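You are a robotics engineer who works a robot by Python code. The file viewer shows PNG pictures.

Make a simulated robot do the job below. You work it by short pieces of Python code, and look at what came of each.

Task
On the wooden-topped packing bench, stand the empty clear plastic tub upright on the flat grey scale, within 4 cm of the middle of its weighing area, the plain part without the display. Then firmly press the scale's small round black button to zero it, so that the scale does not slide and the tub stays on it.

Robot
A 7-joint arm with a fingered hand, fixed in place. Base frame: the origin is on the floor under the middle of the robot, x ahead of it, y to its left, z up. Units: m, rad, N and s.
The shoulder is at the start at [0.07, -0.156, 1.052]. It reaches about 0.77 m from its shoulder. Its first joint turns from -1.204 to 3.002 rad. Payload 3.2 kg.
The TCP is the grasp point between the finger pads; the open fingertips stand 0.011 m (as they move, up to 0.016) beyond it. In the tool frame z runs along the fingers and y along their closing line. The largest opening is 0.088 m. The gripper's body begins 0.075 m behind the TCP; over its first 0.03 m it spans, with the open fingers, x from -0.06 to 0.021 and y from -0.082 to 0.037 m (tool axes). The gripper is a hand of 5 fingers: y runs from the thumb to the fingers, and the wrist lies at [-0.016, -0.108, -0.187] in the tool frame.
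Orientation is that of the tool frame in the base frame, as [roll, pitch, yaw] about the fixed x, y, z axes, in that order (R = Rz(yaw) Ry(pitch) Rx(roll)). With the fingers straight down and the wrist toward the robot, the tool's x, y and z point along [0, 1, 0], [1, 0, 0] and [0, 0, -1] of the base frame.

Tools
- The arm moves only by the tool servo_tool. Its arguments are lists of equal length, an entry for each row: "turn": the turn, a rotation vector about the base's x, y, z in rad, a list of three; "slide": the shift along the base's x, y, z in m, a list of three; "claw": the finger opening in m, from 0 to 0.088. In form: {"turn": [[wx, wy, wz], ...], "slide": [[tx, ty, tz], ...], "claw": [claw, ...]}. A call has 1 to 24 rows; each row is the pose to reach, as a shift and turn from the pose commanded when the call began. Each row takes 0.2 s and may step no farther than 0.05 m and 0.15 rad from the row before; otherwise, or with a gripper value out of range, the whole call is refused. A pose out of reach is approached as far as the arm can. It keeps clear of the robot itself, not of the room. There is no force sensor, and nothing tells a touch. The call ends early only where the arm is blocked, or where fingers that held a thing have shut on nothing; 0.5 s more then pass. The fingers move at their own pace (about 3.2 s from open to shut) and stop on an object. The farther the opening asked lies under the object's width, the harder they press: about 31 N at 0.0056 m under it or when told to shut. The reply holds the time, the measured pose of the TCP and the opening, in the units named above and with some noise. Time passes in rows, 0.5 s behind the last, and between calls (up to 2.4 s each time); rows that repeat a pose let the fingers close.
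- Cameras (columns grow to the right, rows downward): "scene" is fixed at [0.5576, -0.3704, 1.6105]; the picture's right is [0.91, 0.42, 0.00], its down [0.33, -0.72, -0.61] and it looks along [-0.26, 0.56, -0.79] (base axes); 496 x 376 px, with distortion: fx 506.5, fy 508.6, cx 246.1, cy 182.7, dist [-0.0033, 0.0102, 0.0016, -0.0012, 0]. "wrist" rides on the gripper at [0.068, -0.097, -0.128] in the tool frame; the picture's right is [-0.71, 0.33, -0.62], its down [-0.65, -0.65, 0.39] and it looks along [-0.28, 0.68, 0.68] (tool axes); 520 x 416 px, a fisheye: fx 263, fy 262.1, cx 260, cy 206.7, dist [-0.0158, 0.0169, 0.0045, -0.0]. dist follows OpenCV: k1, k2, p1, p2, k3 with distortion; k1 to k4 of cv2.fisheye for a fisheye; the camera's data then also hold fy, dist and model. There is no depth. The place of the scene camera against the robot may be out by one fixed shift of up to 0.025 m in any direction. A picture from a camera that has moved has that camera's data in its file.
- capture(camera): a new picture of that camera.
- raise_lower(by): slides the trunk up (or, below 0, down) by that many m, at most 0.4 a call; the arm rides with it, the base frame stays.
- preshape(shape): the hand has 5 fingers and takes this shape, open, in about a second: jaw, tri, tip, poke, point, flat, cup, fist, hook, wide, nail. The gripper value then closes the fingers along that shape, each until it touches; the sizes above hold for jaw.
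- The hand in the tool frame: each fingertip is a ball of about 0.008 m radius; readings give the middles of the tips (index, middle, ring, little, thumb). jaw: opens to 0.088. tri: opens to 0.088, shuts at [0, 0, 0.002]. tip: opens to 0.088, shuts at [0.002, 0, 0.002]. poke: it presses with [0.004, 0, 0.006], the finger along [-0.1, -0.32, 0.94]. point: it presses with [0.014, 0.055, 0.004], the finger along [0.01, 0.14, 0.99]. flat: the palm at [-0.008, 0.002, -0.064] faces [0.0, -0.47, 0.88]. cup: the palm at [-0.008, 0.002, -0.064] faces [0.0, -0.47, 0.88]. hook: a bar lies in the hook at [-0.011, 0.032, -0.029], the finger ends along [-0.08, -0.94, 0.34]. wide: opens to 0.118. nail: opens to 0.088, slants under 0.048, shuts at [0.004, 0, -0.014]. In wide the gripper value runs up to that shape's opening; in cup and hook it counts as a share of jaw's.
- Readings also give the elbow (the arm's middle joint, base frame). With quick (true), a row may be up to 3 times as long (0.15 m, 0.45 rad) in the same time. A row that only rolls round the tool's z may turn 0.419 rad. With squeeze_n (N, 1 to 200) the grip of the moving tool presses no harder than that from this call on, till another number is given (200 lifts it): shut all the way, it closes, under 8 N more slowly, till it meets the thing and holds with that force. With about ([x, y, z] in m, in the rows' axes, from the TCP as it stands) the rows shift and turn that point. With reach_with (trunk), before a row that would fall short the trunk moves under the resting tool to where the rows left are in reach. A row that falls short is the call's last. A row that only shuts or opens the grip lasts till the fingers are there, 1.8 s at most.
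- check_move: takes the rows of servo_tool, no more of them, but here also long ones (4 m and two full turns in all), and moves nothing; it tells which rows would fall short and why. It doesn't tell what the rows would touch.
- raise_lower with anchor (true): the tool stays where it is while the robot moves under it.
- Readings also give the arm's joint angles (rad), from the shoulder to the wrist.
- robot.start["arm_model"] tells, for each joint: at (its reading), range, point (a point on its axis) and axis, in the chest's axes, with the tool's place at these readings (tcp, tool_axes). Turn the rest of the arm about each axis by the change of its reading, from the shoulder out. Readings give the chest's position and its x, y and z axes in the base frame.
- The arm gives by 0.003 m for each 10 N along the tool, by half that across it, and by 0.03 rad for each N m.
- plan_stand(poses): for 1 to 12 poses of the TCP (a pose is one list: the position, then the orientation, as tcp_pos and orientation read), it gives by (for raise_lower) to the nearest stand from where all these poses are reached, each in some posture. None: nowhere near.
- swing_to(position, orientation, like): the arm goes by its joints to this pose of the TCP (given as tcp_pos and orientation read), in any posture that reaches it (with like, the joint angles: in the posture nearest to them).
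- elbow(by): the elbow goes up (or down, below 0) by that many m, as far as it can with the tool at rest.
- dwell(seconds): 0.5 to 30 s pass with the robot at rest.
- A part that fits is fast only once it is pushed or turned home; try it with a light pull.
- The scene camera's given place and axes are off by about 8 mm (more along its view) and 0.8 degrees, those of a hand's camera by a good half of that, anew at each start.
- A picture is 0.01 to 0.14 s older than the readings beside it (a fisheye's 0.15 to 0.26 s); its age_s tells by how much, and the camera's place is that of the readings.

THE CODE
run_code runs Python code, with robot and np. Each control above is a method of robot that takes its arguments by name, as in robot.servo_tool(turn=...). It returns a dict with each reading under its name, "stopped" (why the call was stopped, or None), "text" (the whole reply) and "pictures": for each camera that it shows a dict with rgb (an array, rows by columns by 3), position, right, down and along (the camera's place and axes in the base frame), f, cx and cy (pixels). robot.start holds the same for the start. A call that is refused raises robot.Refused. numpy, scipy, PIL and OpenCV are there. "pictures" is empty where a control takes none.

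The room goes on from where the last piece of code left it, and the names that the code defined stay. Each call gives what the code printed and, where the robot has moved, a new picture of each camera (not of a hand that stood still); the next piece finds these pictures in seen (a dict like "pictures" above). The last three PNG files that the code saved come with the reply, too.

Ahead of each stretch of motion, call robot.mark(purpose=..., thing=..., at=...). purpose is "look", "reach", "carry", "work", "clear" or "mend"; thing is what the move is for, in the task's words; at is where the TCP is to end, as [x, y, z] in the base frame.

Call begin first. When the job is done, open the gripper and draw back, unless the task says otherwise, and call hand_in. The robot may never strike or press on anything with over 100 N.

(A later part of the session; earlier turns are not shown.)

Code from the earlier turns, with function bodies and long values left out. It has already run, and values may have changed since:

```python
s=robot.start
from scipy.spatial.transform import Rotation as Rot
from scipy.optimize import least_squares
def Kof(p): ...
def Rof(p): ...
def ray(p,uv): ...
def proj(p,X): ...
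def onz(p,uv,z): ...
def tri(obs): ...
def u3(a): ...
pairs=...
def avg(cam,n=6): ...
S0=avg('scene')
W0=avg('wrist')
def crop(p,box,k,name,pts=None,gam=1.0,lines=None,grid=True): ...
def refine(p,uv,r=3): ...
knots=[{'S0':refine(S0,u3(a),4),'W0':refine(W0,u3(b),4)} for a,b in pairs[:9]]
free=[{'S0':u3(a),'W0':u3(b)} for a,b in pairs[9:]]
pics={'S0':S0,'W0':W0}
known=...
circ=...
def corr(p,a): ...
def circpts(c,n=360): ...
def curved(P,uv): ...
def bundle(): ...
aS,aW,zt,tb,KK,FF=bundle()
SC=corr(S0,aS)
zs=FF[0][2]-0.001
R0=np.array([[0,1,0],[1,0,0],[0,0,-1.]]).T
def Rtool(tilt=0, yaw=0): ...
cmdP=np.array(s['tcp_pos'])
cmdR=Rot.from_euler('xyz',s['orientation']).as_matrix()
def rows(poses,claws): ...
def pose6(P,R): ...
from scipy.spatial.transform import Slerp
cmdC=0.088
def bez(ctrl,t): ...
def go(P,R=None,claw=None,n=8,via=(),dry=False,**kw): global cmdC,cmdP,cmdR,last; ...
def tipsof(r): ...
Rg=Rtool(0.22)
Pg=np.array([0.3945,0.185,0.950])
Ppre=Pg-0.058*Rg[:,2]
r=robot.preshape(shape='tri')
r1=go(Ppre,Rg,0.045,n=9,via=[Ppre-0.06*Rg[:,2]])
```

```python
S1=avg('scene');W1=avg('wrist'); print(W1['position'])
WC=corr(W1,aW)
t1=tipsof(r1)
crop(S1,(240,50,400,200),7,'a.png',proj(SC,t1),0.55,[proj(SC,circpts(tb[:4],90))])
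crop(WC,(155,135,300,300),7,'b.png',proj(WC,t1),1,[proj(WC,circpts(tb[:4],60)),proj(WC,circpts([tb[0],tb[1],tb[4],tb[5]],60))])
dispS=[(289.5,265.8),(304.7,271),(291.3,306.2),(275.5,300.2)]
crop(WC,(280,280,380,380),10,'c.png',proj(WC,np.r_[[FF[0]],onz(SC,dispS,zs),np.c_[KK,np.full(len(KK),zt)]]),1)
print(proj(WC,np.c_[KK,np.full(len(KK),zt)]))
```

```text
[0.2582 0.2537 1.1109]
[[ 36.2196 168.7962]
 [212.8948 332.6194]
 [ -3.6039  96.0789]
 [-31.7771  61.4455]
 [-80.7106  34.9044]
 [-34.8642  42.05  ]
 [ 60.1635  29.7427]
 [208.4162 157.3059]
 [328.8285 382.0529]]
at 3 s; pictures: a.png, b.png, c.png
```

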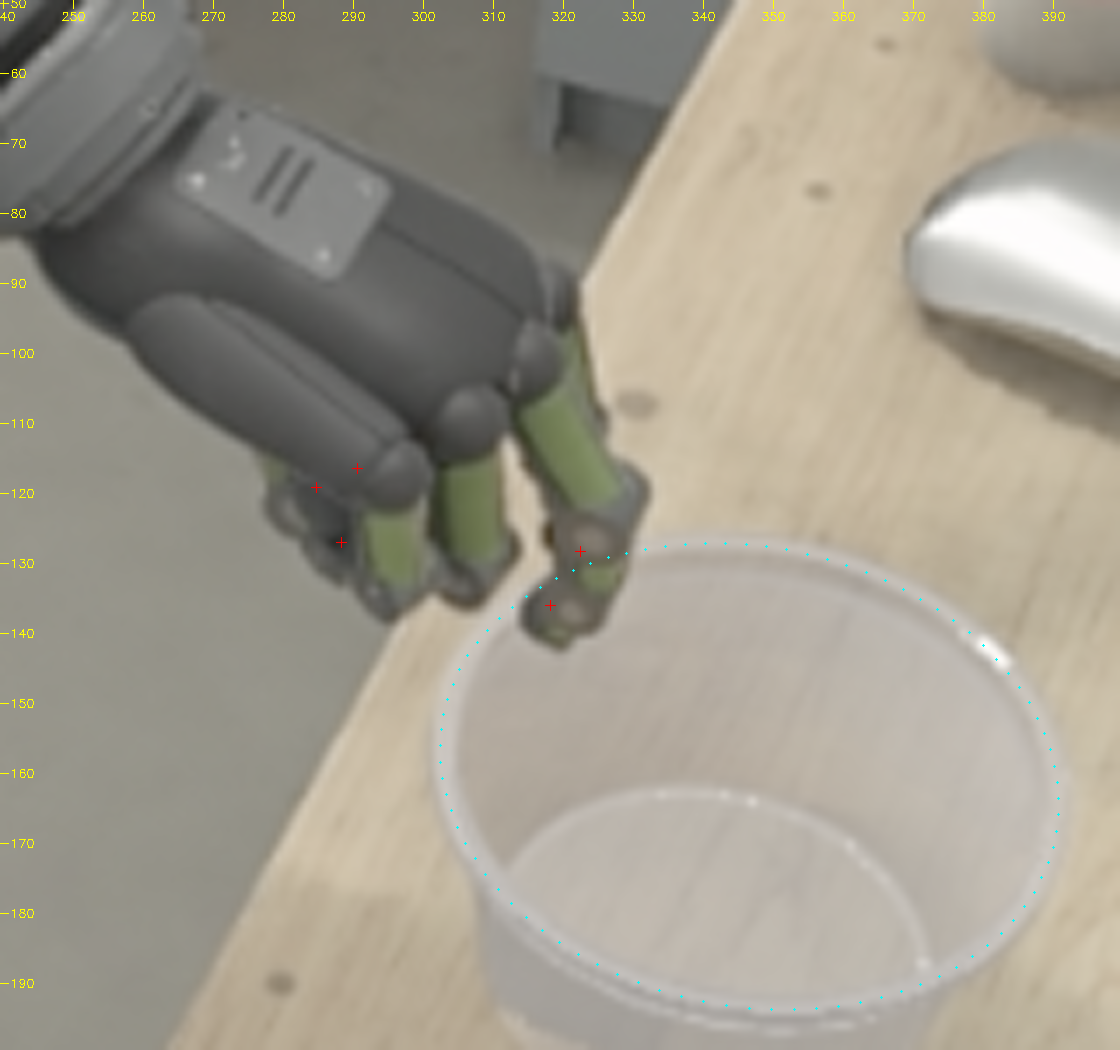

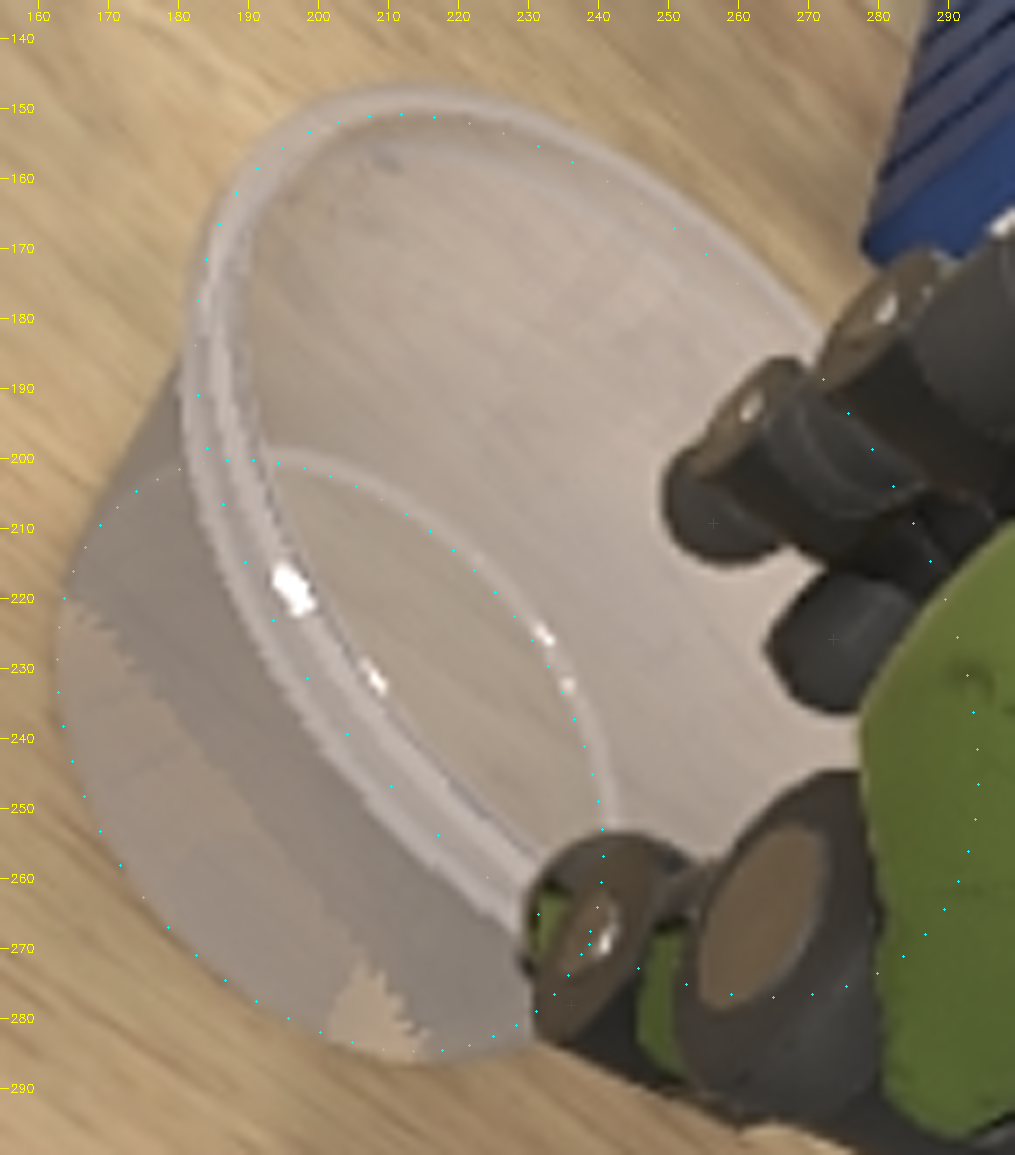

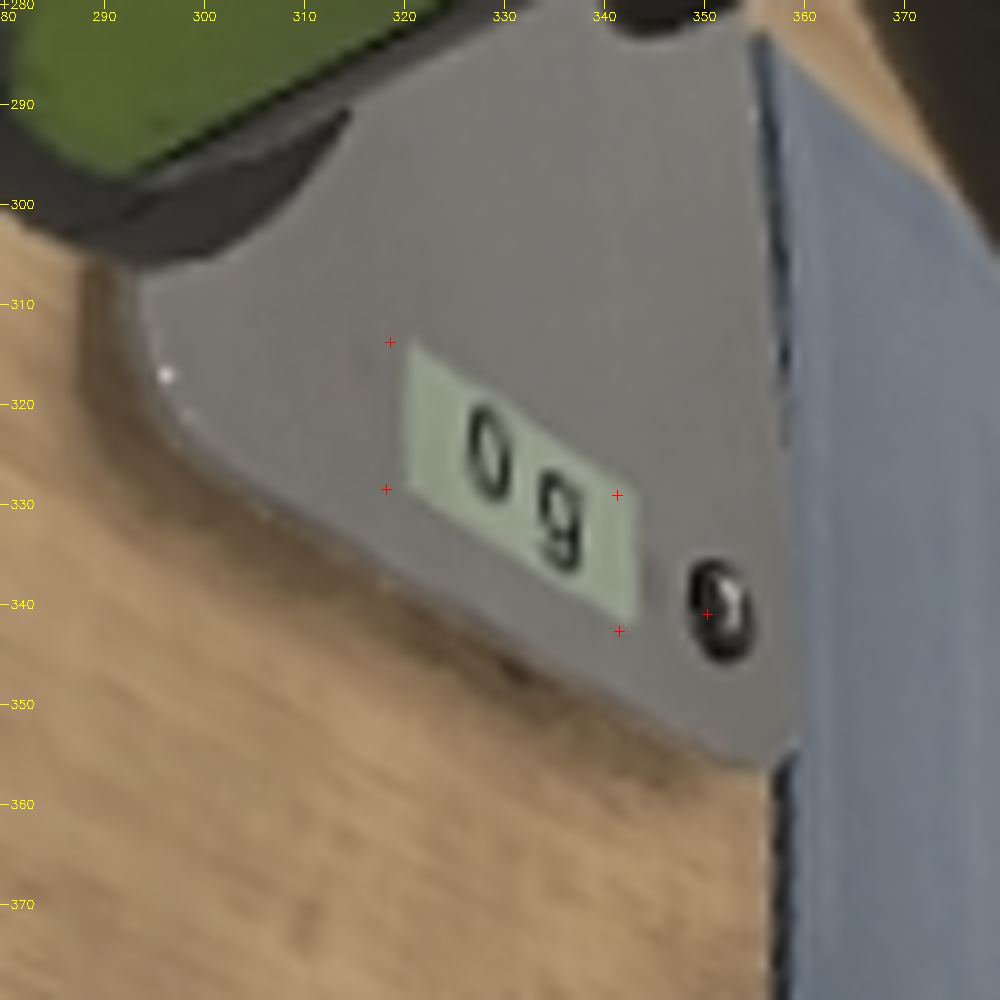

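```python
pics['W1']=W1;pics['S1']=S1
knots[0]['W1']=refine(W1,(36,168),9);knots[1]['W1']=refine(W1,(215,333.5),6);knots[8]['W1']=refine(W1,(330.5,382),5);knots[7]['W1']=np.array([209.8,157.3])
print(knots[0]['W1'],knots[1]['W1'],knots[8]['W1'])
free[0]={'S0':np.array([277.3,318.0]),'W0':np.array([335.4,284.7]),'W1':np.array([352.1,340.3])}
for a,b in zip(dispS,[(320.2,328.3),(320.5,313.5),(343.2,329),(343.3,342.4)]): free.append({'S0':np.array(a),'W1':np.array(b)})
circ['rim']['W1']=[(186,180),(187,167),(192,157),(200,151.3),(213,148.7),(228,151.3),(243,158.5),(258,170),(269,182),(188,197),(196,218),(207,236),(220,252)]
circ['base']['W1']=[(195,199.8),(205,202.5),(216,209),(225,217),(232,225),(236,232),(240,243),(241.7,251)]
known+= [('S1',t1[1],(318.7,136.5),1.2),('W1',t1[0],(258.5,206),1.5),('W1',t1[1],(274.5,226),1.5)]
def bundle():
    global CAM
    nk,nf=len(knots),len(free); Wn=[n for n in pics if n[0]=='W']; m=19+2*nk+3*nf
    def unpack(x):
        return x[:6],x[6:12],x[12],x[13:19],x[19:19+2*nk].reshape(-1,2),x[19+2*nk:m].reshape(-1,3)
    def cams(x):
        E=dict(zip(Wn,x[m:].reshape(-1,6)))
        return {n:corr(p,x[:6] if n[0]=='S' else x[6:12]+E[n]) for n,p in pics.items()}
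    def res(x):
        aS,aW,zt,tb,K,F=unpack(x); C=cams(x)
        r=[aS[:3]/0.014,aS[3:]/0.010,aW[:3]/0.004,aW[3:]/0.006,(x[m:].reshape(-1,6)/np.r_[[0.0005]*3,[0.0015]*3]).ravel()]
        for k,xy in zip(knots,K):
            for n,uv in k.items(): r.append((proj(C[n],[*xy,zt])[0]-uv)/0.3)
        for k,X in zip(free,F):
            for n,uv in k.items(): r.append((proj(C[n],X)[0]-uv)/0.4)
        for n,X,uv,sg in known: r.append((proj(C[n],X)[0]-uv)/sg)
        for n,uv in circ['rim'].items(): r.append(curved(proj(C[n],circpts(tb[:4])),uv)/0.7)
        for n,uv in circ['base'].items(): r.append(curved(proj(C[n],circpts([tb[0],tb[1],tb[4],tb[5]])),uv)/0.7)
        return np.concatenate(r)
    K0=[onz(pics[list(k)[0]],k[list(k)[0]],0.888)[0,:2] for k in knots]
    F0=[tri([(pics[n],uv) for n,uv in k.items()])[0] for k in free]
    x0=np.r_[np.zeros(12),0.888,0.47,0.19,0.96,0.075,0.89,0.055,np.ravel(K0),np.ravel(F0),np.zeros(6*len(Wn))]
    o=least_squares(res,x0,x_scale=0.01)
    sd=np.sqrt(np.diag(np.linalg.inv(o.jac.T@o.jac)))
    print('cost',o.cost,len(o.fun),'max',np.abs(o.fun).max())
    for n,a,b in zip('aS aW zt tub K F'.split(),unpack(o.x),unpack(sd)):
        if n!='K': print(n,a,'+-',b if n!='F' else b[0])
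    CAM=cams(o.x); print(o.x[m:].reshape(-1,6))
    print([np.round(proj(CAM[n],X)[0]-uv,1).tolist() for n,X,uv,sg in known])
    return unpack(o.x)
aS,aW,zt,tb,KK,FF=bundle()
SC=corr(S0,aS)
# curled knuckles in the tool frame
R1=Rot.from_euler('xyz',r1['orientation']).as_matrix();P1=np.array(r1['tcp_pos'])
for uv,xt in [((307,130.5),-0.028),((295.5,133),-0.044),((288,128.5),-0.043)]:
    o=R1.T@(SC['position']-P1);d=R1.T@ray(SC,uv)[0];print(o+d*(xt-o[0])/d[0])
```

```text
[ 35.2503 167.5765] [214.9389 333.3896] [331.1043 382.4803]
cost 43.473731755658605 185 max 2.583066497317389
aS [-0.0153  0.0019  0.0196  0.0017 -0.0066  0.0016] +- [0.0027 0.002  0.0043 0.0025 0.0031 0.0031]
aW [ 0.0032  0.0046  0.0004 -0.0025  0.0071 -0.0052] +- [0.0008 0.0008 0.0011 0.0028 0.0025 0.0027]
zt 0.8998555510683544 +- 0.0012301904100276632
tub [0.4582 0.1842 0.9733 0.0707 0.9017 0.0532] +- [0.0011 0.0008 0.0009 0.0004 0.0016 0.0009]
F [[ 0.4538 -0.0892  0.92  ]
 [ 0.0674  0.1448  0.2516]
 [ 0.4388 -0.0051  0.9183]
 [ 0.4626 -0.0037  0.9184]
 [ 0.465  -0.064   0.9185]
 [ 0.4412 -0.0648  0.9183]] +- [0.0015 0.0018 0.0013]
[[ 0.0006 -0.0003 -0.0002 -0.0003  0.0005 -0.0004]
 [-0.0005  0.0004  0.0002  0.0002 -0.0001  0.0001]]
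[[-0.9, -0.6], [0.2, 0.7], [-0.2, 0.6], [0.6, 0.0], [-0.6, -0.9], [0.2, 0.0], [0.7, -0.3], [0.2, 0.6], [-0.6, 1.6], [0.8, -1.4]]
[-0.028   0.0187 -0.0252]
[-0.044   0.0071 -0.032 ]
[-0.043  -0.0047 -0.0379]
at 3 s; pictures: none, as the robot has not moved
```

```python
Pg=np.array([0.3922,0.1838,0.959])
robot.mark(purpose='reach',thing='empty clear plastic tub',at=Pg.tolist())
go(Pg,Rg,0.026,n=5)
r2=go(Pg,Rg,0.0,n=1,squeeze_n=15)
```

```text
None t: 4.8
tcp_pos: [0.3939, 0.1849, 0.9587]
orientation: [2.924, 0.003, 1.571]
opening: 0.0246
shape: tri
fingertips: [[0.009, 0.0191, 0.0031], [-0.009, 0.021, 0.0034], [-0.0273, -0.0048, -0.0465], [-0.042, -0.0074, -0.053], [0.0006, -0.0206, 0.0024]]
joint angles: [2.613, -0.126, 1.194, 1.868, -1.51, -1.141, 1.944]
elbow: [0.2014, -0.0984, 1.2572]
joints allow a turn about the tool's z of: [0.175, -3.142]
trunk travel left (down, up): [-0.677, 0.163]
chest position: [0.0012, -0.0008, 1.0518]
chest axes: [[1.0, 0.0, -0.0004], [0.0, 1.0, 0.0], [0.0004, 0.0, 1.0]]
None t: 6.5
tcp_pos: [0.3936, 0.1846, 0.9602]
orientation: [2.913, 0.0, 1.57]
opening: 0.0
shape: tri
fingertips: [[0.0102, 0.009, 0.0017], [-0.009, 0.0099, 0.0038], [-0.0279, -0.0033, -0.052], [-0.0411, -0.0076, -0.0551], [-0.0004, -0.0058, 0.0019]]
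joint angles: [2.62, -0.127, 1.194, 1.874, -1.518, -1.14, 1.958]
elbow: [0.1985, -0.0951, 1.2592]
joints allow a turn about the tool's z of: [0.175, -3.142]
trunk travel left (down, up): [-0.677, 0.163]
chest position: [0.0005, -0.001, 1.0518]
chest axes: [[1.0, 0.0, 0.0003], [0.0, 1.0, 0.0002], [-0.0003, -0.0002, 1.0]]
at 7 s; pictures: scene, wrist
```

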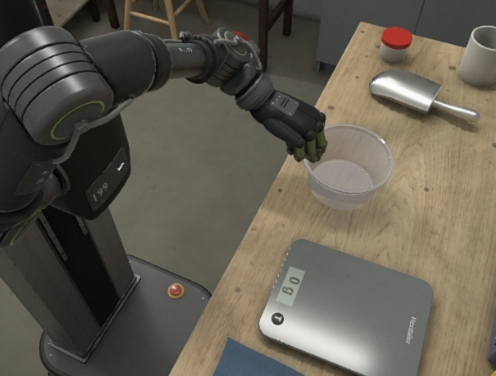

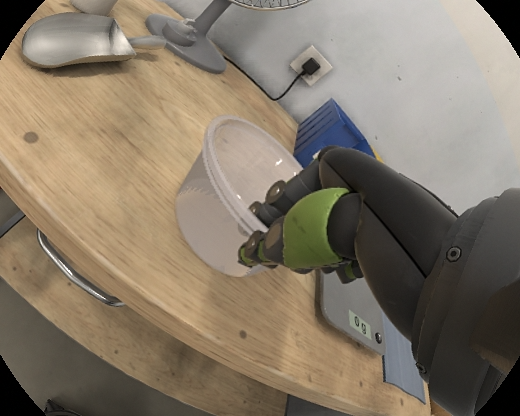

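```python
S2=avg('scene',4);W2=avg('wrist',4); WC=corr(W2,aW)
t2=tipsof(r2)
crop(S2,(270,100,410,225),8,'a.png',proj(SC,t2),0.8,[proj(SC,circpts(tb[:4],90)),proj(SC,circpts([tb[0],tb[1],tb[4],tb[5]],60))])
crop(WC,(165,105,325,290),6,'b.png',proj(WC,t2),0.8,[proj(WC,circpts(tb[:4],60)),proj(WC,circpts([tb[0],tb[1],tb[4],tb[5]],60))])
```

```text
at 7 s; pictures: a.png, b.png
```

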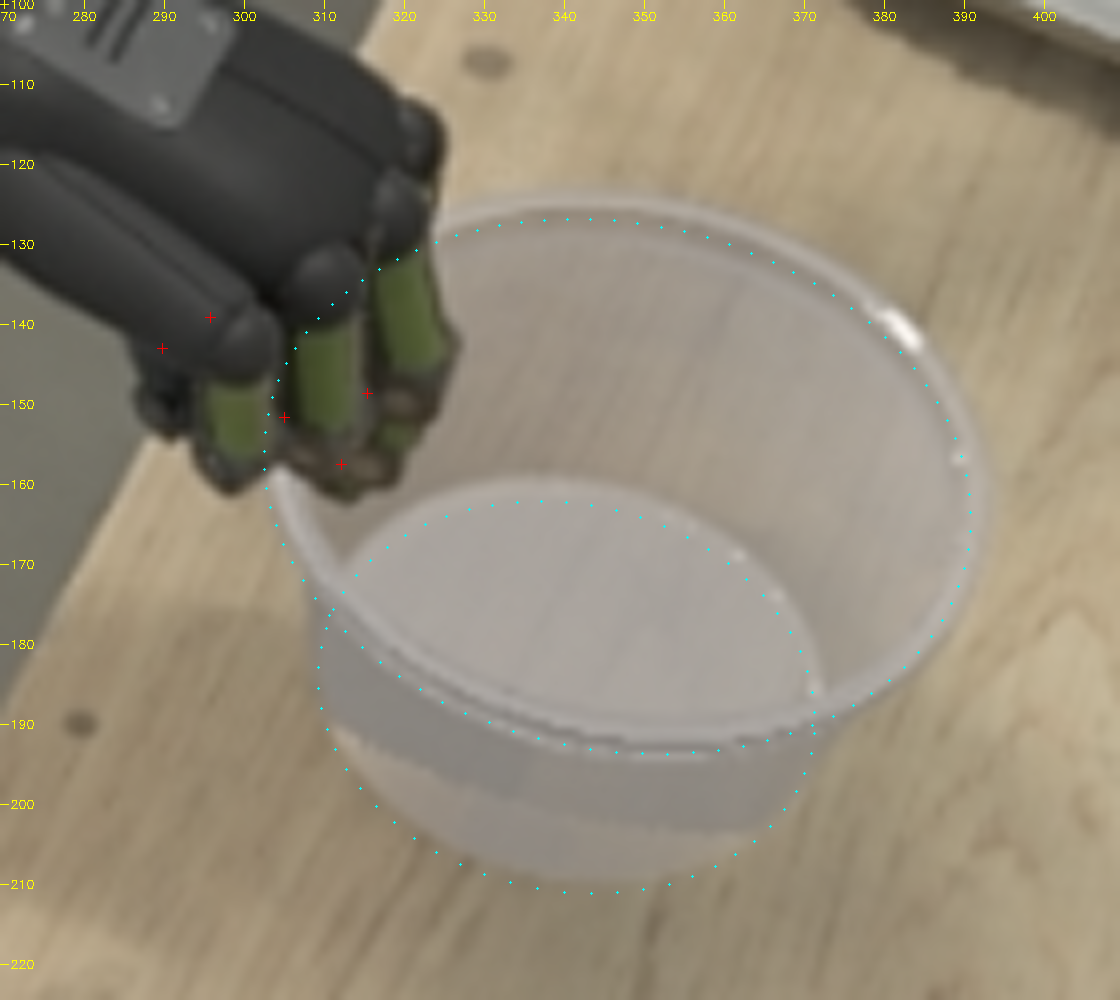

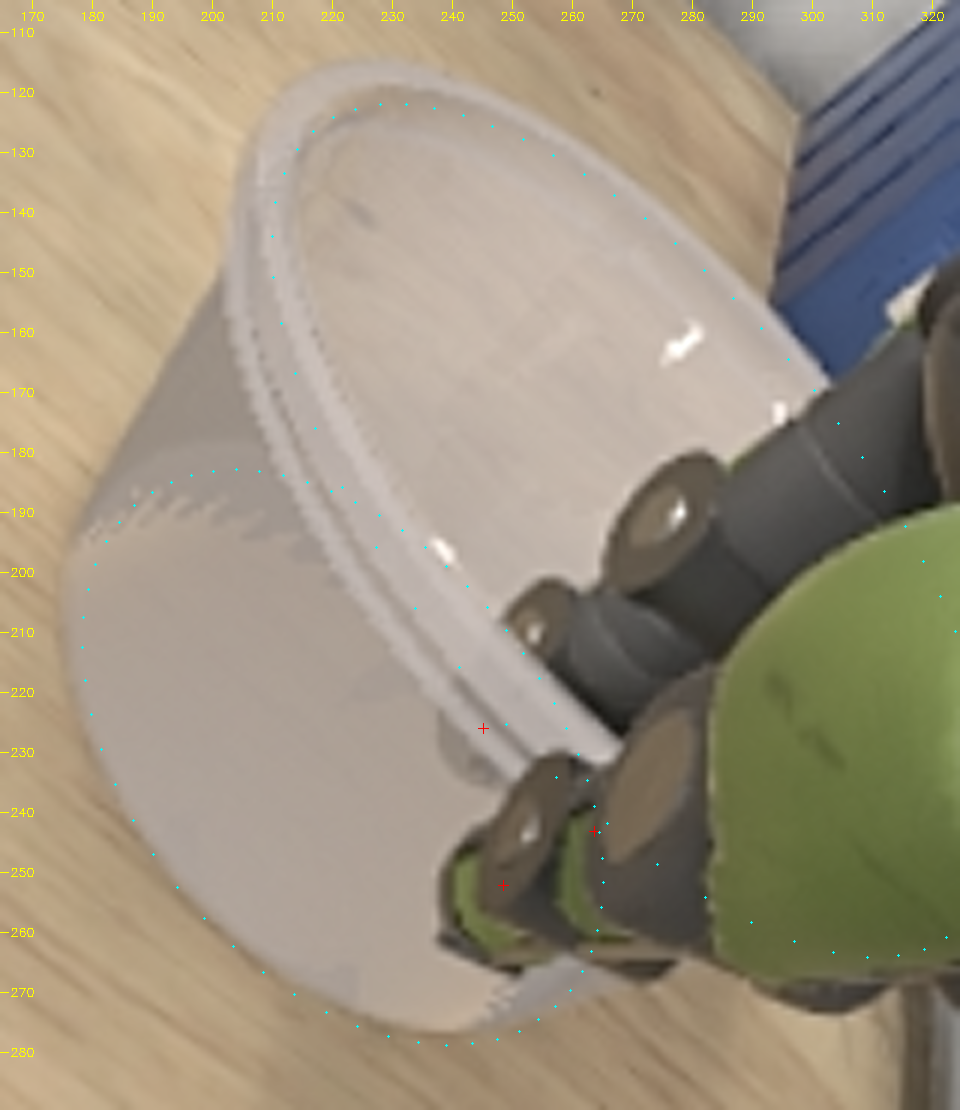

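```python
zs=0.918
E={n:onz(SC,uv,zs) for n,uv in dict(far=[(310,240.3),(360,257.8),(415,277)],right=[(431,305),(424,338),(417,372)],left=[(288,250),(275,282),(262,313)],near=[(275,339),(320,357),(362,374)]).items()}
print(E)
Pp=np.array([0.492,-0.033,0.9775])
robot.mark(purpose='carry',thing='empty clear plastic tub',at=Pp.tolist())
r3=go(Pp+[0,0,0.02],Rg,0.0,n=14,via=[Pg+[0,0,0.075],Pg+[0,0,0.075],Pp+[0,0,0.06]])
```

```text
{'far': array([[0.4511, 0.0497, 0.918 ],
       [0.5309, 0.0523, 0.918 ],
       [0.6141, 0.0553, 0.918 ]]), 'right': array([[ 0.6451,  0.0211,  0.918 ],
       [ 0.6467, -0.0308,  0.918 ],
       [ 0.6485, -0.0799,  0.918 ]]), 'left': array([[ 0.4265,  0.0194,  0.918 ],
       [ 0.4293, -0.0386,  0.918 ],
       [ 0.4312, -0.0904,  0.918 ]]), 'near': array([[ 0.4624, -0.1172,  0.918 ],
       [ 0.5265, -0.1146,  0.918 ],
       [ 0.5839, -0.1126,  0.918 ]])}
None t: 10.7
tcp_pos: [0.4929, -0.0345, 0.9982]
orientation: [2.922, -0.002, 1.572]
opening: 0.0017
shape: tri
fingertips: [[0.009, 0.0083, 0.0002], [-0.0078, 0.009, 0.0028], [-0.028, -0.0015, -0.0566], [-0.0418, -0.0051, -0.0599], [-0.001, -0.0065, 0.0018]]
joint angles: [2.66, 0.677, 0.85, 2.152, -1.752, -0.993, 1.464]
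elbow: [0.1835, -0.2958, 1.2228]
joints allow a turn about the tool's z of: [2.618, -3.665]
trunk travel left (down, up): [-0.677, 0.163]
chest position: [0.0017, -0.0013, 1.0508]
chest axes: [[1.0, 0.0, -0.0005], [0.0, 1.0, 0.001], [0.0005, -0.001, 1.0]]
at 11 s; pictures: scene, wrist
```

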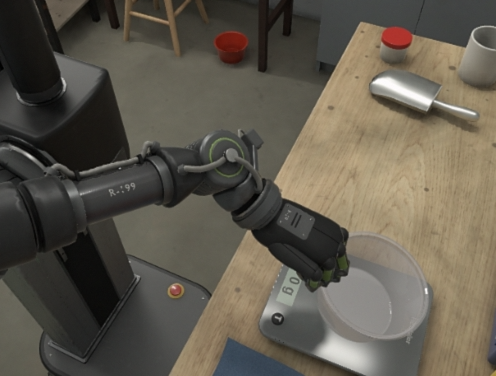

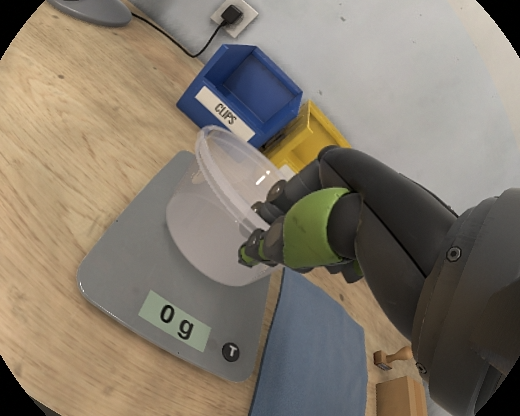

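```python
S3=avg('scene',4);W3=avg('wrist',4); WC=corr(W3,aW)
t3=tipsof(r3); d=np.array(r3['tcp_pos'])-np.array(r2['tcp_pos'])
crop(S3,(295,215,445,355),8,'a.png',proj(SC,t3),0.8,[proj(SC,d+circpts(tb[:4],60)),proj(SC,d+circpts([tb[0],tb[1],tb[4],tb[5]],60))])
crop(WC,(155,115,305,295),7,'b.png',proj(WC,t3),1,[proj(WC,d+circpts(tb[:4],60)),proj(WC,d+circpts([tb[0],tb[1],tb[4],tb[5]],60))])
crop(WC,(130,280,260,385),9,'c.png',proj(WC,FF[[0,2,3,4,5]]),1)
```

```text
at 11 s; pictures: a.png, b.png, c.png
```

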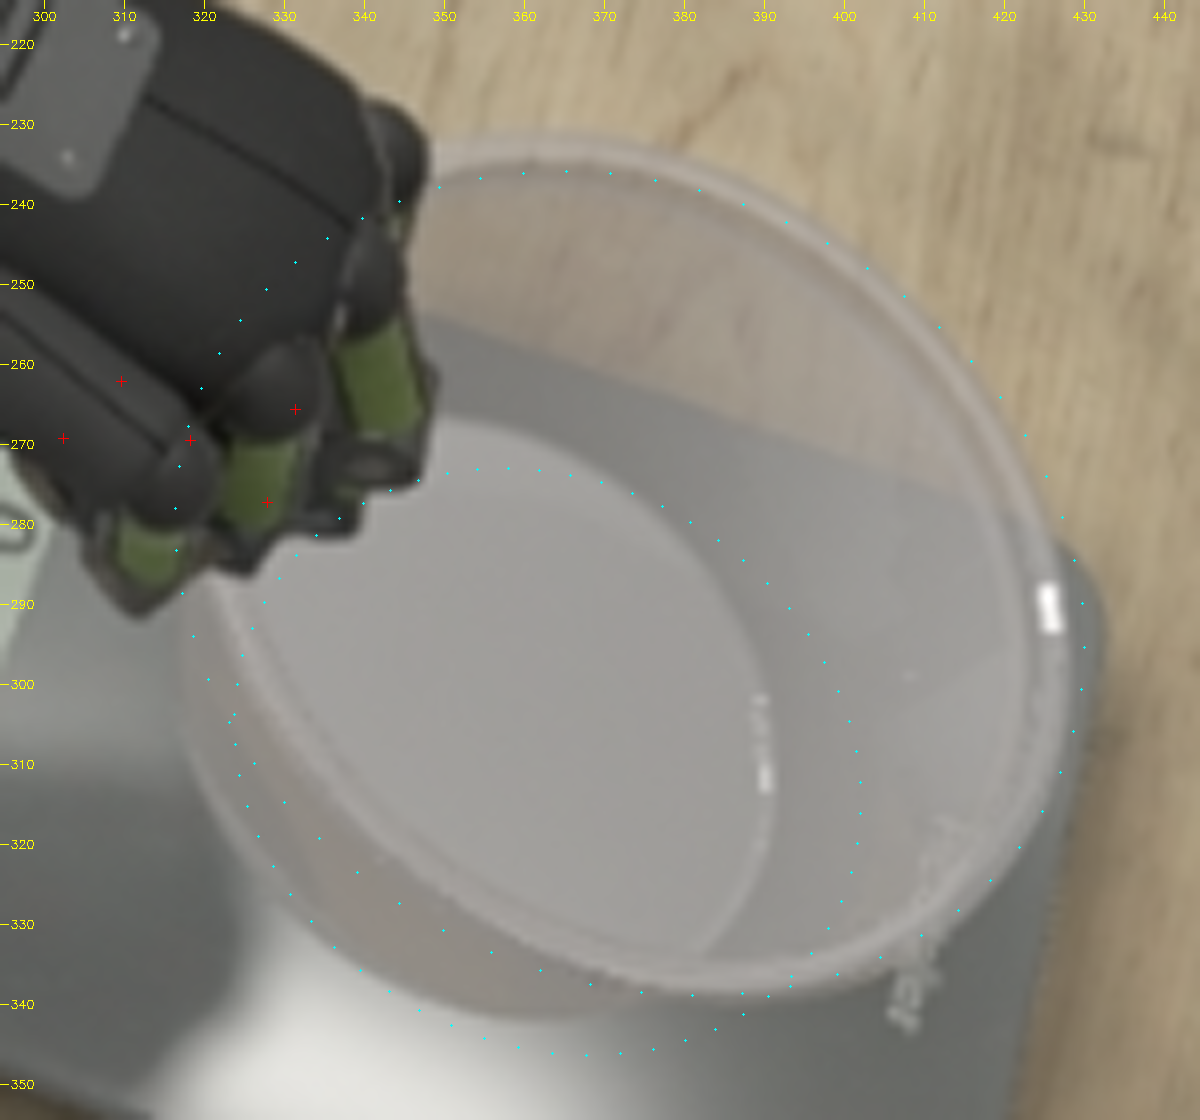

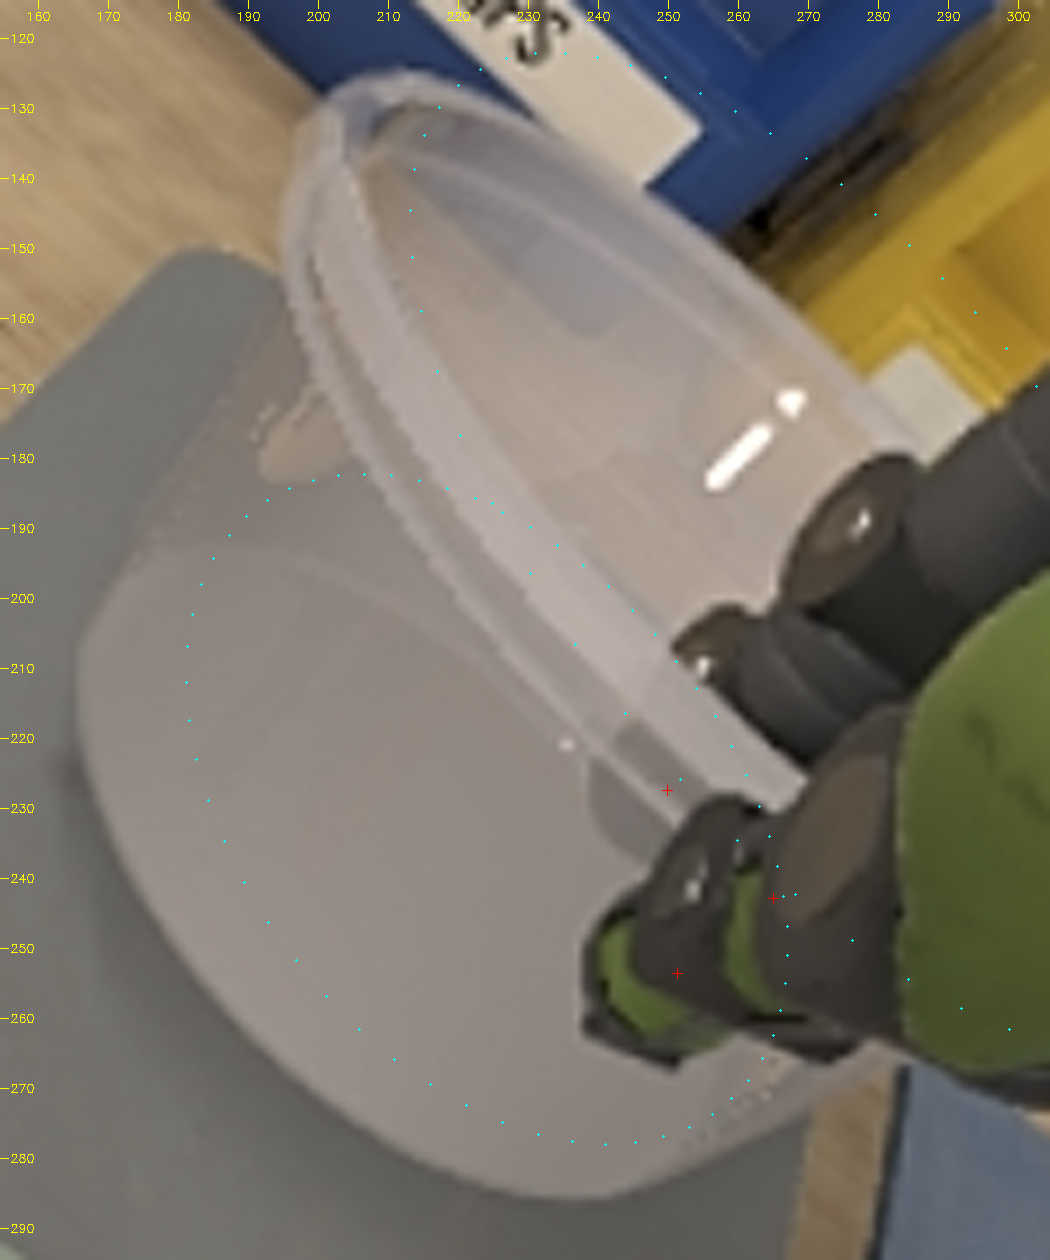

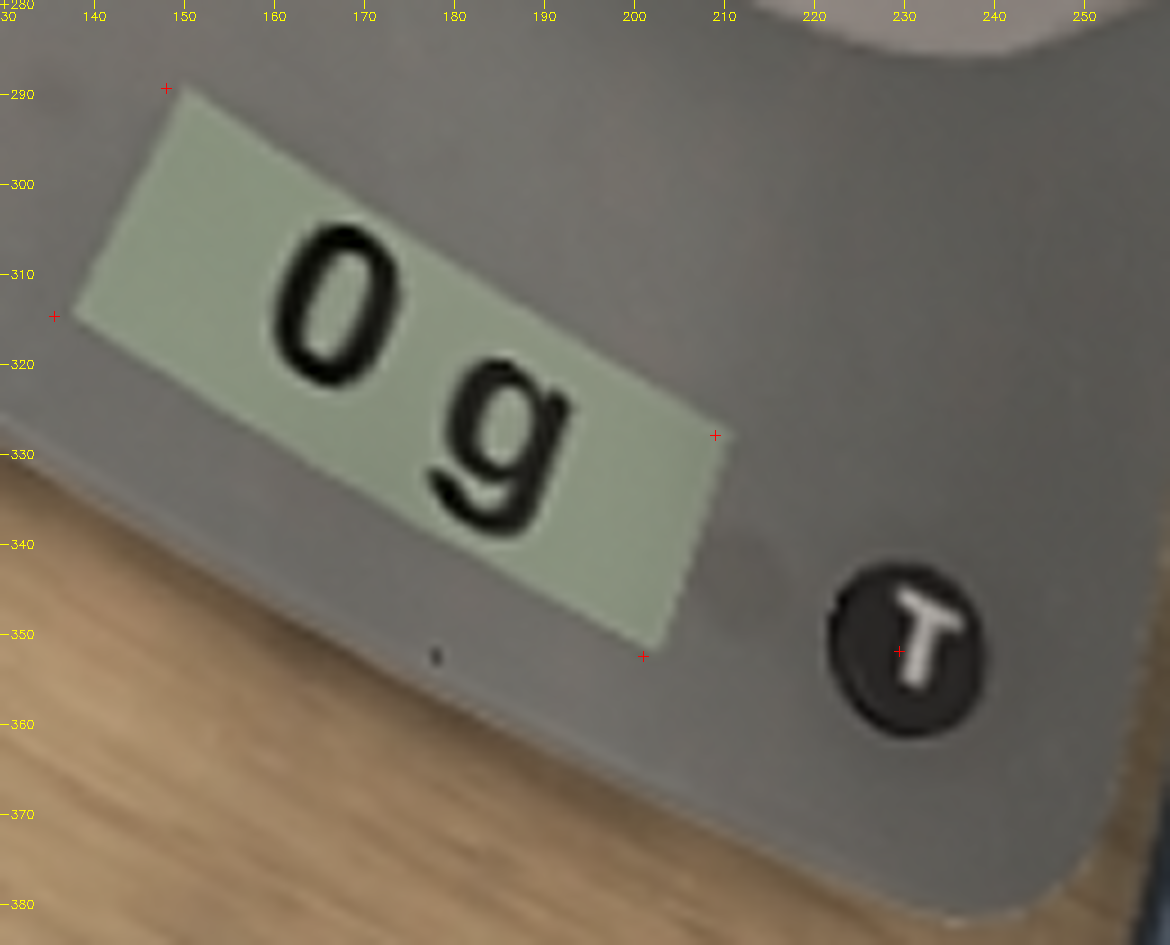

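```python
pics['W3']=W3
free[0]['W3']=np.array([231.0,351.3])
for k,uv in zip(free[2:],[(137.5,314.3),(150,289),(211.2,327.5),(202.8,352.2)]): k['W3']=np.array(uv)
aS,aW,zt,tb,KK,FF=bundle(); SC=corr(S0,aS)
H=tb[2]-tb[4]
def tubc(x,which):
    R=Rot.from_rotvec([x[3],x[4],0]).as_matrix()
    c=circpts([0,0,H,tb[3]]) if which=='rim' else circpts([0,0,0,tb[5]])
    return c@R.T+x[:3]
obs=[(SC,'rim',[(352,233.3),(365,232.5),(380,235.5),(397,243.5),(412,258),(422,276),(425.6,290),(425,308),(417,323.5),(402,334),(385,336.7),(365,333),(345,322),(331,306),(323,290)]),
(SC,'base',[(352,266.5),(365,270),(378,279.5),(387,293),(390,311),(388,324),(382,333)]),
(CAM['W3'],'rim',[(212,126.5),(225,130.5),(245,143),(265,159),(280,174),(202,134),(205,152),(214,172),(230,195)]),
(CAM['W3'],'base',[(166.5,215),(172,236),(187,259),(207,277),(235,285),(190,194),(210,200)])]
o=least_squares(lambda x:np.concatenate([curved(proj(c,tubc(x,w)),uv) for c,w,uv in obs]),[0.55,-0.035,0.935,0,0.15],x_scale=0.01)
xt=o.x;print(xt,np.abs(o.fun).max(),tubc(xt,'base')[:,2].min(),tubc(xt,'base')[:,2].max())
```

```text
cost 44.40147215766394 201 max 2.5822127562514927
aS [-0.0151  0.0021  0.0163  0.001  -0.007   0.0009] +- [0.0021 0.0019 0.0027 0.0024 0.0025 0.0022]
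aW [ 0.0029  0.0047 -0.0001 -0.002   0.0074 -0.0057] +- [0.0007 0.0006 0.001  0.0022 0.0022 0.002 ]
zt 0.8992321173528771 +- 0.0009844511172020826
tub [0.4589 0.1841 0.9729 0.071  0.9012 0.0533] +- [0.0009 0.0007 0.0008 0.0003 0.0015 0.0009]
F [[ 0.4547 -0.0904  0.9195]
 [ 0.0669  0.1439  0.248 ]
 [ 0.4395 -0.0059  0.9179]
 [ 0.4635 -0.0046  0.918 ]
 [ 0.4659 -0.0654  0.9183]
 [ 0.4418 -0.066   0.9179]] +- [0.0011 0.0011 0.0011]
[[ 0.0007 -0.0003 -0.0003 -0.0004  0.0007 -0.0004]
 [-0.0004  0.0003  0.0004  0.0004  0.0001 -0.    ]
 [-0.0002  0.0001 -0.     -0.0001 -0.0004  0.0001]]
[[-0.6, -0.6], [0.2, 0.7], [-0.2, 0.6], [0.6, 0.0], [-0.5, -0.8], [0.2, 0.0], [0.9, -0.7], [-0.1, 0.4], [-0.6, 1.7], [0.8, -1.3]]
[ 0.5451 -0.027   0.9299 -0.0067  0.1935] 2.1230182860837354 0.9196983810141626 0.9401994096882806
at 11 s; pictures: none, as the robot has not moved
```

```python
Pp=np.array([0.488,-0.034,0.9762]); Rp=Rtool(0.37)
robot.mark(purpose='carry',thing='empty clear plastic tub',at=Pp.tolist())
r4=go(Pp,Rp,0.0,n=6)
S4=avg('scene',3);W4=avg('wrist',3); WC=corr(W4,aW)
xe=[0.553,-0.028,0.920,0,0]
crop(S4,(265,215,445,365),7,'a.png',None,0.8,[proj(SC,tubc(xe,w)[::6]) for w in('rim','base')])
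crop(WC,(135,115,315,315),6,'b.png',None,1,[proj(WC,tubc(xe,w)[::6]) for w in('rim','base')])
```

```text
None t: 12.8
tcp_pos: [0.488, -0.0341, 0.9774]
orientation: [2.773, -0.001, 1.571]
opening: 0.0017
shape: tri
fingertips: [[0.009, 0.0083, 0.0002], [-0.0094, 0.0089, 0.0026], [-0.028, -0.0015, -0.0566], [-0.0418, -0.0051, -0.0599], [0.0, -0.0079, 0.0021]]
joint angles: [2.66, 0.682, 0.775, 2.309, -2.084, -0.997, 1.756]
elbow: [0.182, -0.2975, 1.2229]
joints allow a turn about the tool's z of: [2.443, -0.698]
trunk travel left (down, up): [-0.677, 0.163]
chest position: [0.0015, -0.0013, 1.0508]
chest axes: [[1.0, 0.0, -0.0003], [0.0, 1.0, 0.001], [0.0003, -0.001, 1.0]]
at 13 s; pictures: scene, wrist, a.png, b.png
```

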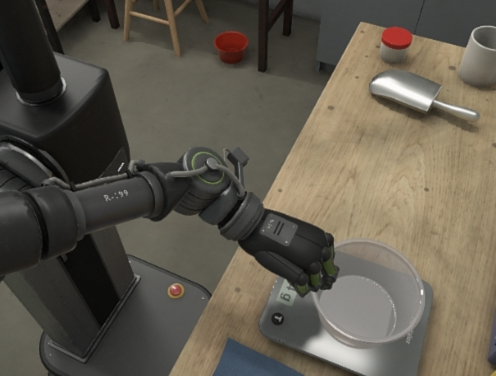

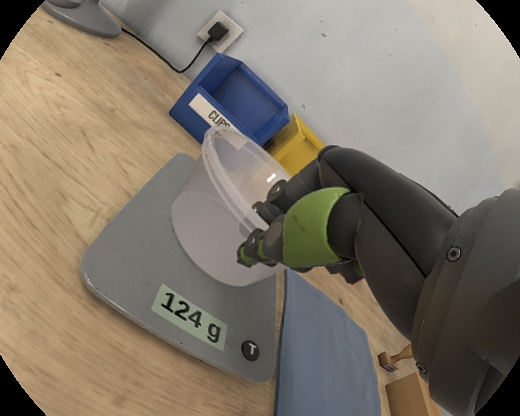

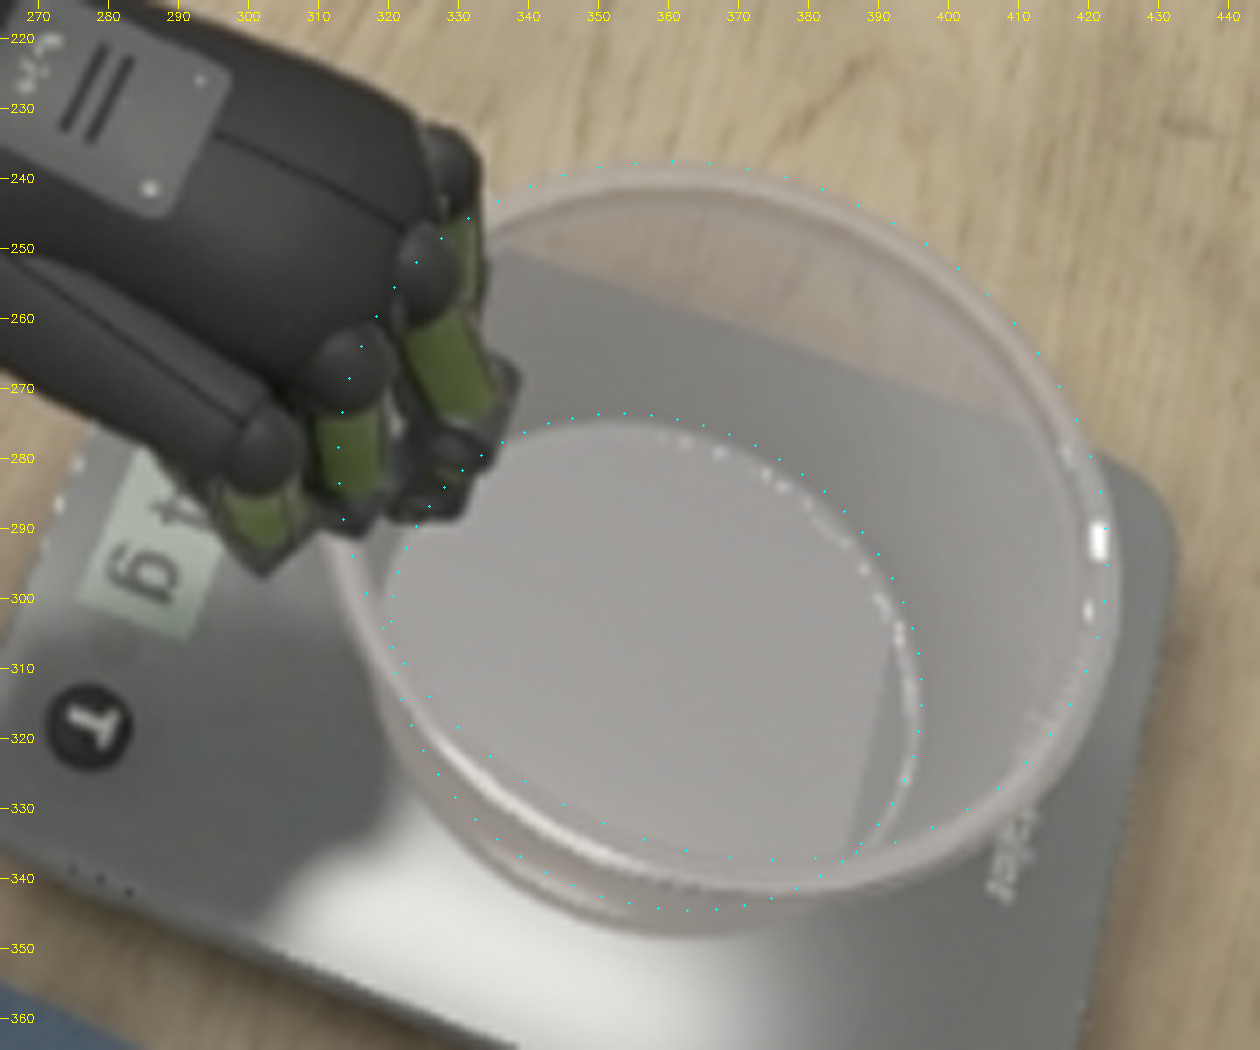

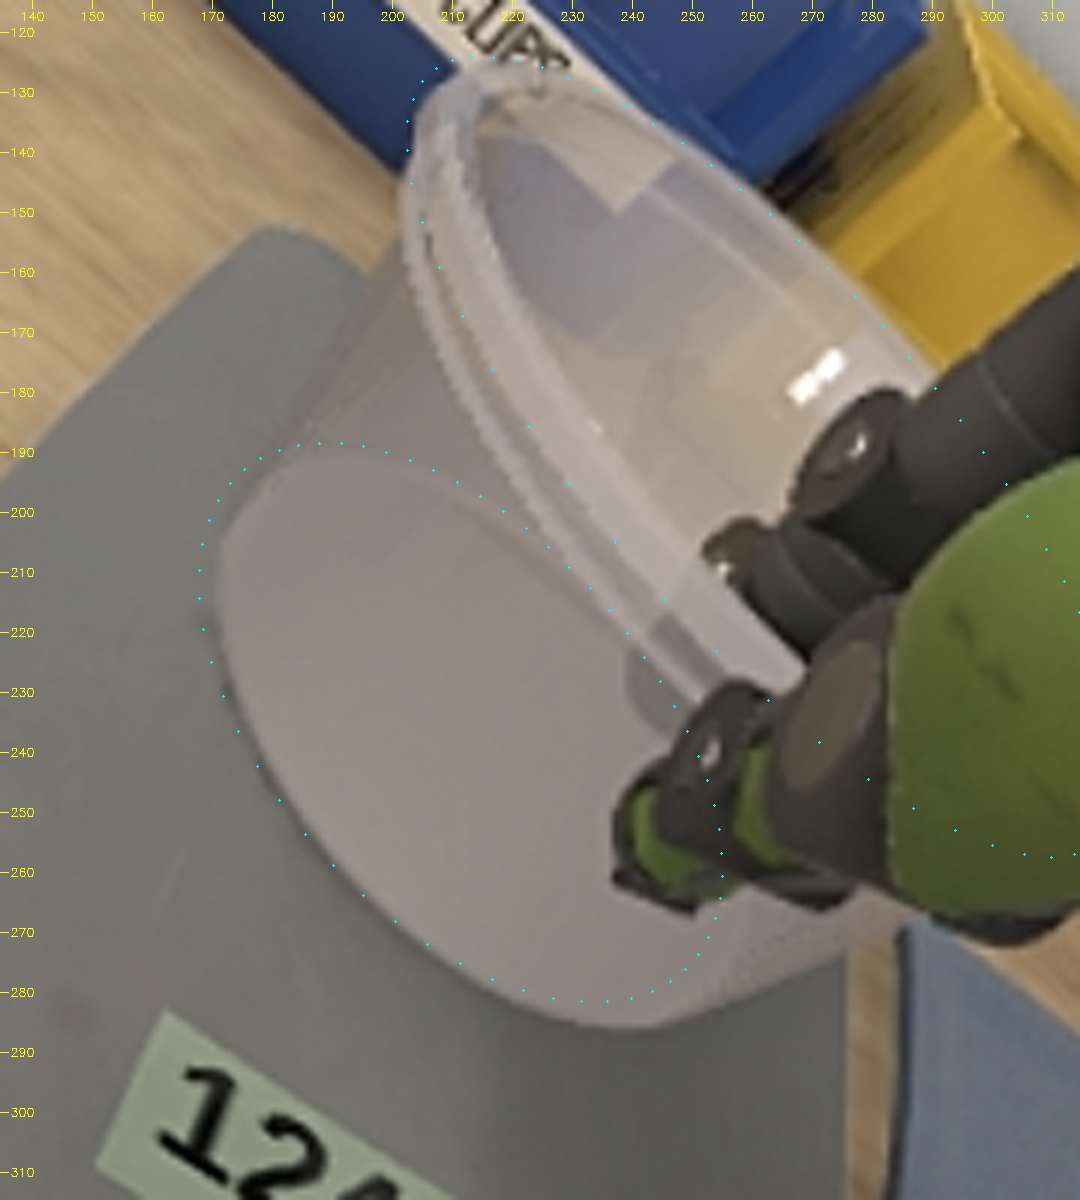

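```python
Ph=np.array([0.445,-0.093,1.02]); Rb=Rtool(0.28)
robot.mark(purpose='clear',thing='empty clear plastic tub',at=Ph.tolist())
go(Pp,Rp,0.032,n=1)
r5=go(Ph,Rb,0.032,n=9,via=[Pp+[-0.014,0,0.055],Pp+[-0.016,0,0.062]])
```

```text
None t: 14.4
tcp_pos: [0.4881, -0.0349, 0.9764]
orientation: [2.771, 0.0, 1.57]
opening: 0.0293
shape: tri
fingertips: [[0.0086, 0.022, 0.0034], [-0.0086, 0.0244, 0.0042], [-0.0282, -0.0041, -0.0485], [-0.0427, -0.0064, -0.0529], [-0.0013, -0.024, 0.0027]]
joint angles: [2.66, 0.682, 0.773, 2.311, -2.089, -0.998, 1.761]
elbow: [0.182, -0.2975, 1.2229]
joints allow a turn about the tool's z of: [2.443, -0.698]
trunk travel left (down, up): [-0.677, 0.163]
chest position: [0.0017, -0.0013, 1.0508]
chest axes: [[1.0, 0.0, -0.0004], [0.0, 1.0, 0.001], [0.0004, -0.001, 1.0]]
None t: 16.7
tcp_pos: [0.4463, -0.0916, 1.0209]
orientation: [2.861, 0.0, 1.572]
opening: 0.0294
shape: tri
fingertips: [[0.0086, 0.022, 0.0034], [-0.0086, 0.0244, 0.0042], [-0.0282, -0.0041, -0.0485], [-0.0427, -0.0064, -0.0529], [-0.0013, -0.024, 0.0027]]
joint angles: [2.623, 1.152, 1.014, 2.41, -1.873, -1.241, 1.292]
elbow: [0.1435, -0.371, 1.1515]
joints allow a turn about the tool's z of: [2.793, -3.84]
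trunk travel left (down, up): [-0.677, 0.163]
chest position: [0.0014, -0.0016, 1.0512]
chest axes: [[1.0, 0.0, -0.0002], [0.0, 1.0, 0.0012], [0.0002, -0.0012, 1.0]]
at 17 s; pictures: scene, wrist
```

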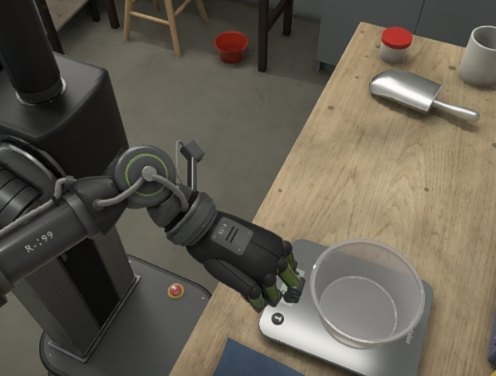

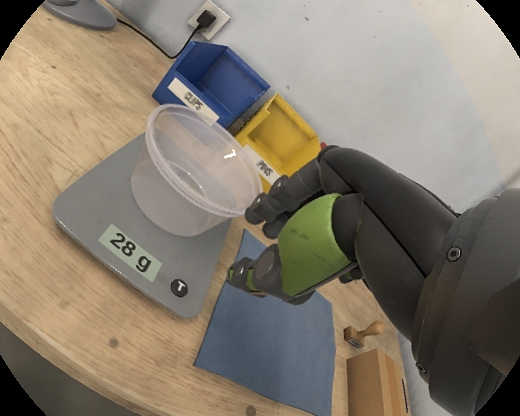

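```python
B=FF[0].copy()
robot.mark(purpose='reach',thing="scale's small round black button",at=(B-Rb@np.array([0.004,0,0.006])).tolist())
r6=robot.preshape(shape='poke');print(r6['text'])
for tl in(0.1,0.2,0.28):
    R=Rtool(tl);P=B-R@np.array([0.004,0,0.006])
    print(tl,robot.check_move(**rows([(P+[0,0,0.05],R),(P+[0,0,0.015],R),(P-[0,0,0.006],R)],[0.0]*3))['text'])
S6=avg('scene',3);W6=avg('wrist',3); WC=corr(W6,aW); t6=tipsof(r6)
crop(S6,(180,200,340,340),7,'a.png',proj(SC,t6),0.55)
crop(WC,(150,150,370,330),5,'b.png',proj(WC,np.r_[t6,[B]]),0.7)
```

```text
t: 18.3
tcp_pos: [0.4463, -0.0917, 1.0211]
orientation: [2.861, 0.0, 1.572]
opening: 0.0
shape: poke
fingertips: [[0.0039, 0.0068, 0.0], [-0.0096, 0.0003, -0.038], [-0.0276, -0.0035, -0.0428], [-0.044, -0.0069, -0.0487], [0.0146, -0.0014, -0.0316]]
joint angles: [2.625, 1.15, 1.014, 2.409, -1.873, -1.241, 1.293]
elbow: [0.1435, -0.371, 1.1515]
trunk travel left (down, up): [-0.677, 0.163]
chest position: [0.0014, -0.0017, 1.0512]
chest axes: [[1.0, 0.0, -0.0002], [0.0, 1.0, 0.0013], [0.0002, -0.0013, 1.0]]
0.1 every row is in reach
fingertips at the last pose, as now bent (base frame): [[0.462, -0.09, 0.921], [0.451, -0.104, 0.959], [0.446, -0.122, 0.962], [0.443, -0.139, 0.968], [0.451, -0.081, 0.951]]
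0.2 every row is in reach
fingertips at the last pose, as now bent (base frame): [[0.461, -0.09, 0.922], [0.446, -0.104, 0.958], [0.442, -0.122, 0.961], [0.438, -0.139, 0.966], [0.447, -0.081, 0.951]]
0.28 every row is in reach
fingertips at the last pose, as now bent (base frame): [[0.46, -0.09, 0.923], [0.443, -0.104, 0.957], [0.438, -0.122, 0.96], [0.434, -0.139, 0.965], [0.444, -0.081, 0.95]]
at 18 s; pictures: scene, wrist, a.png, b.png
```

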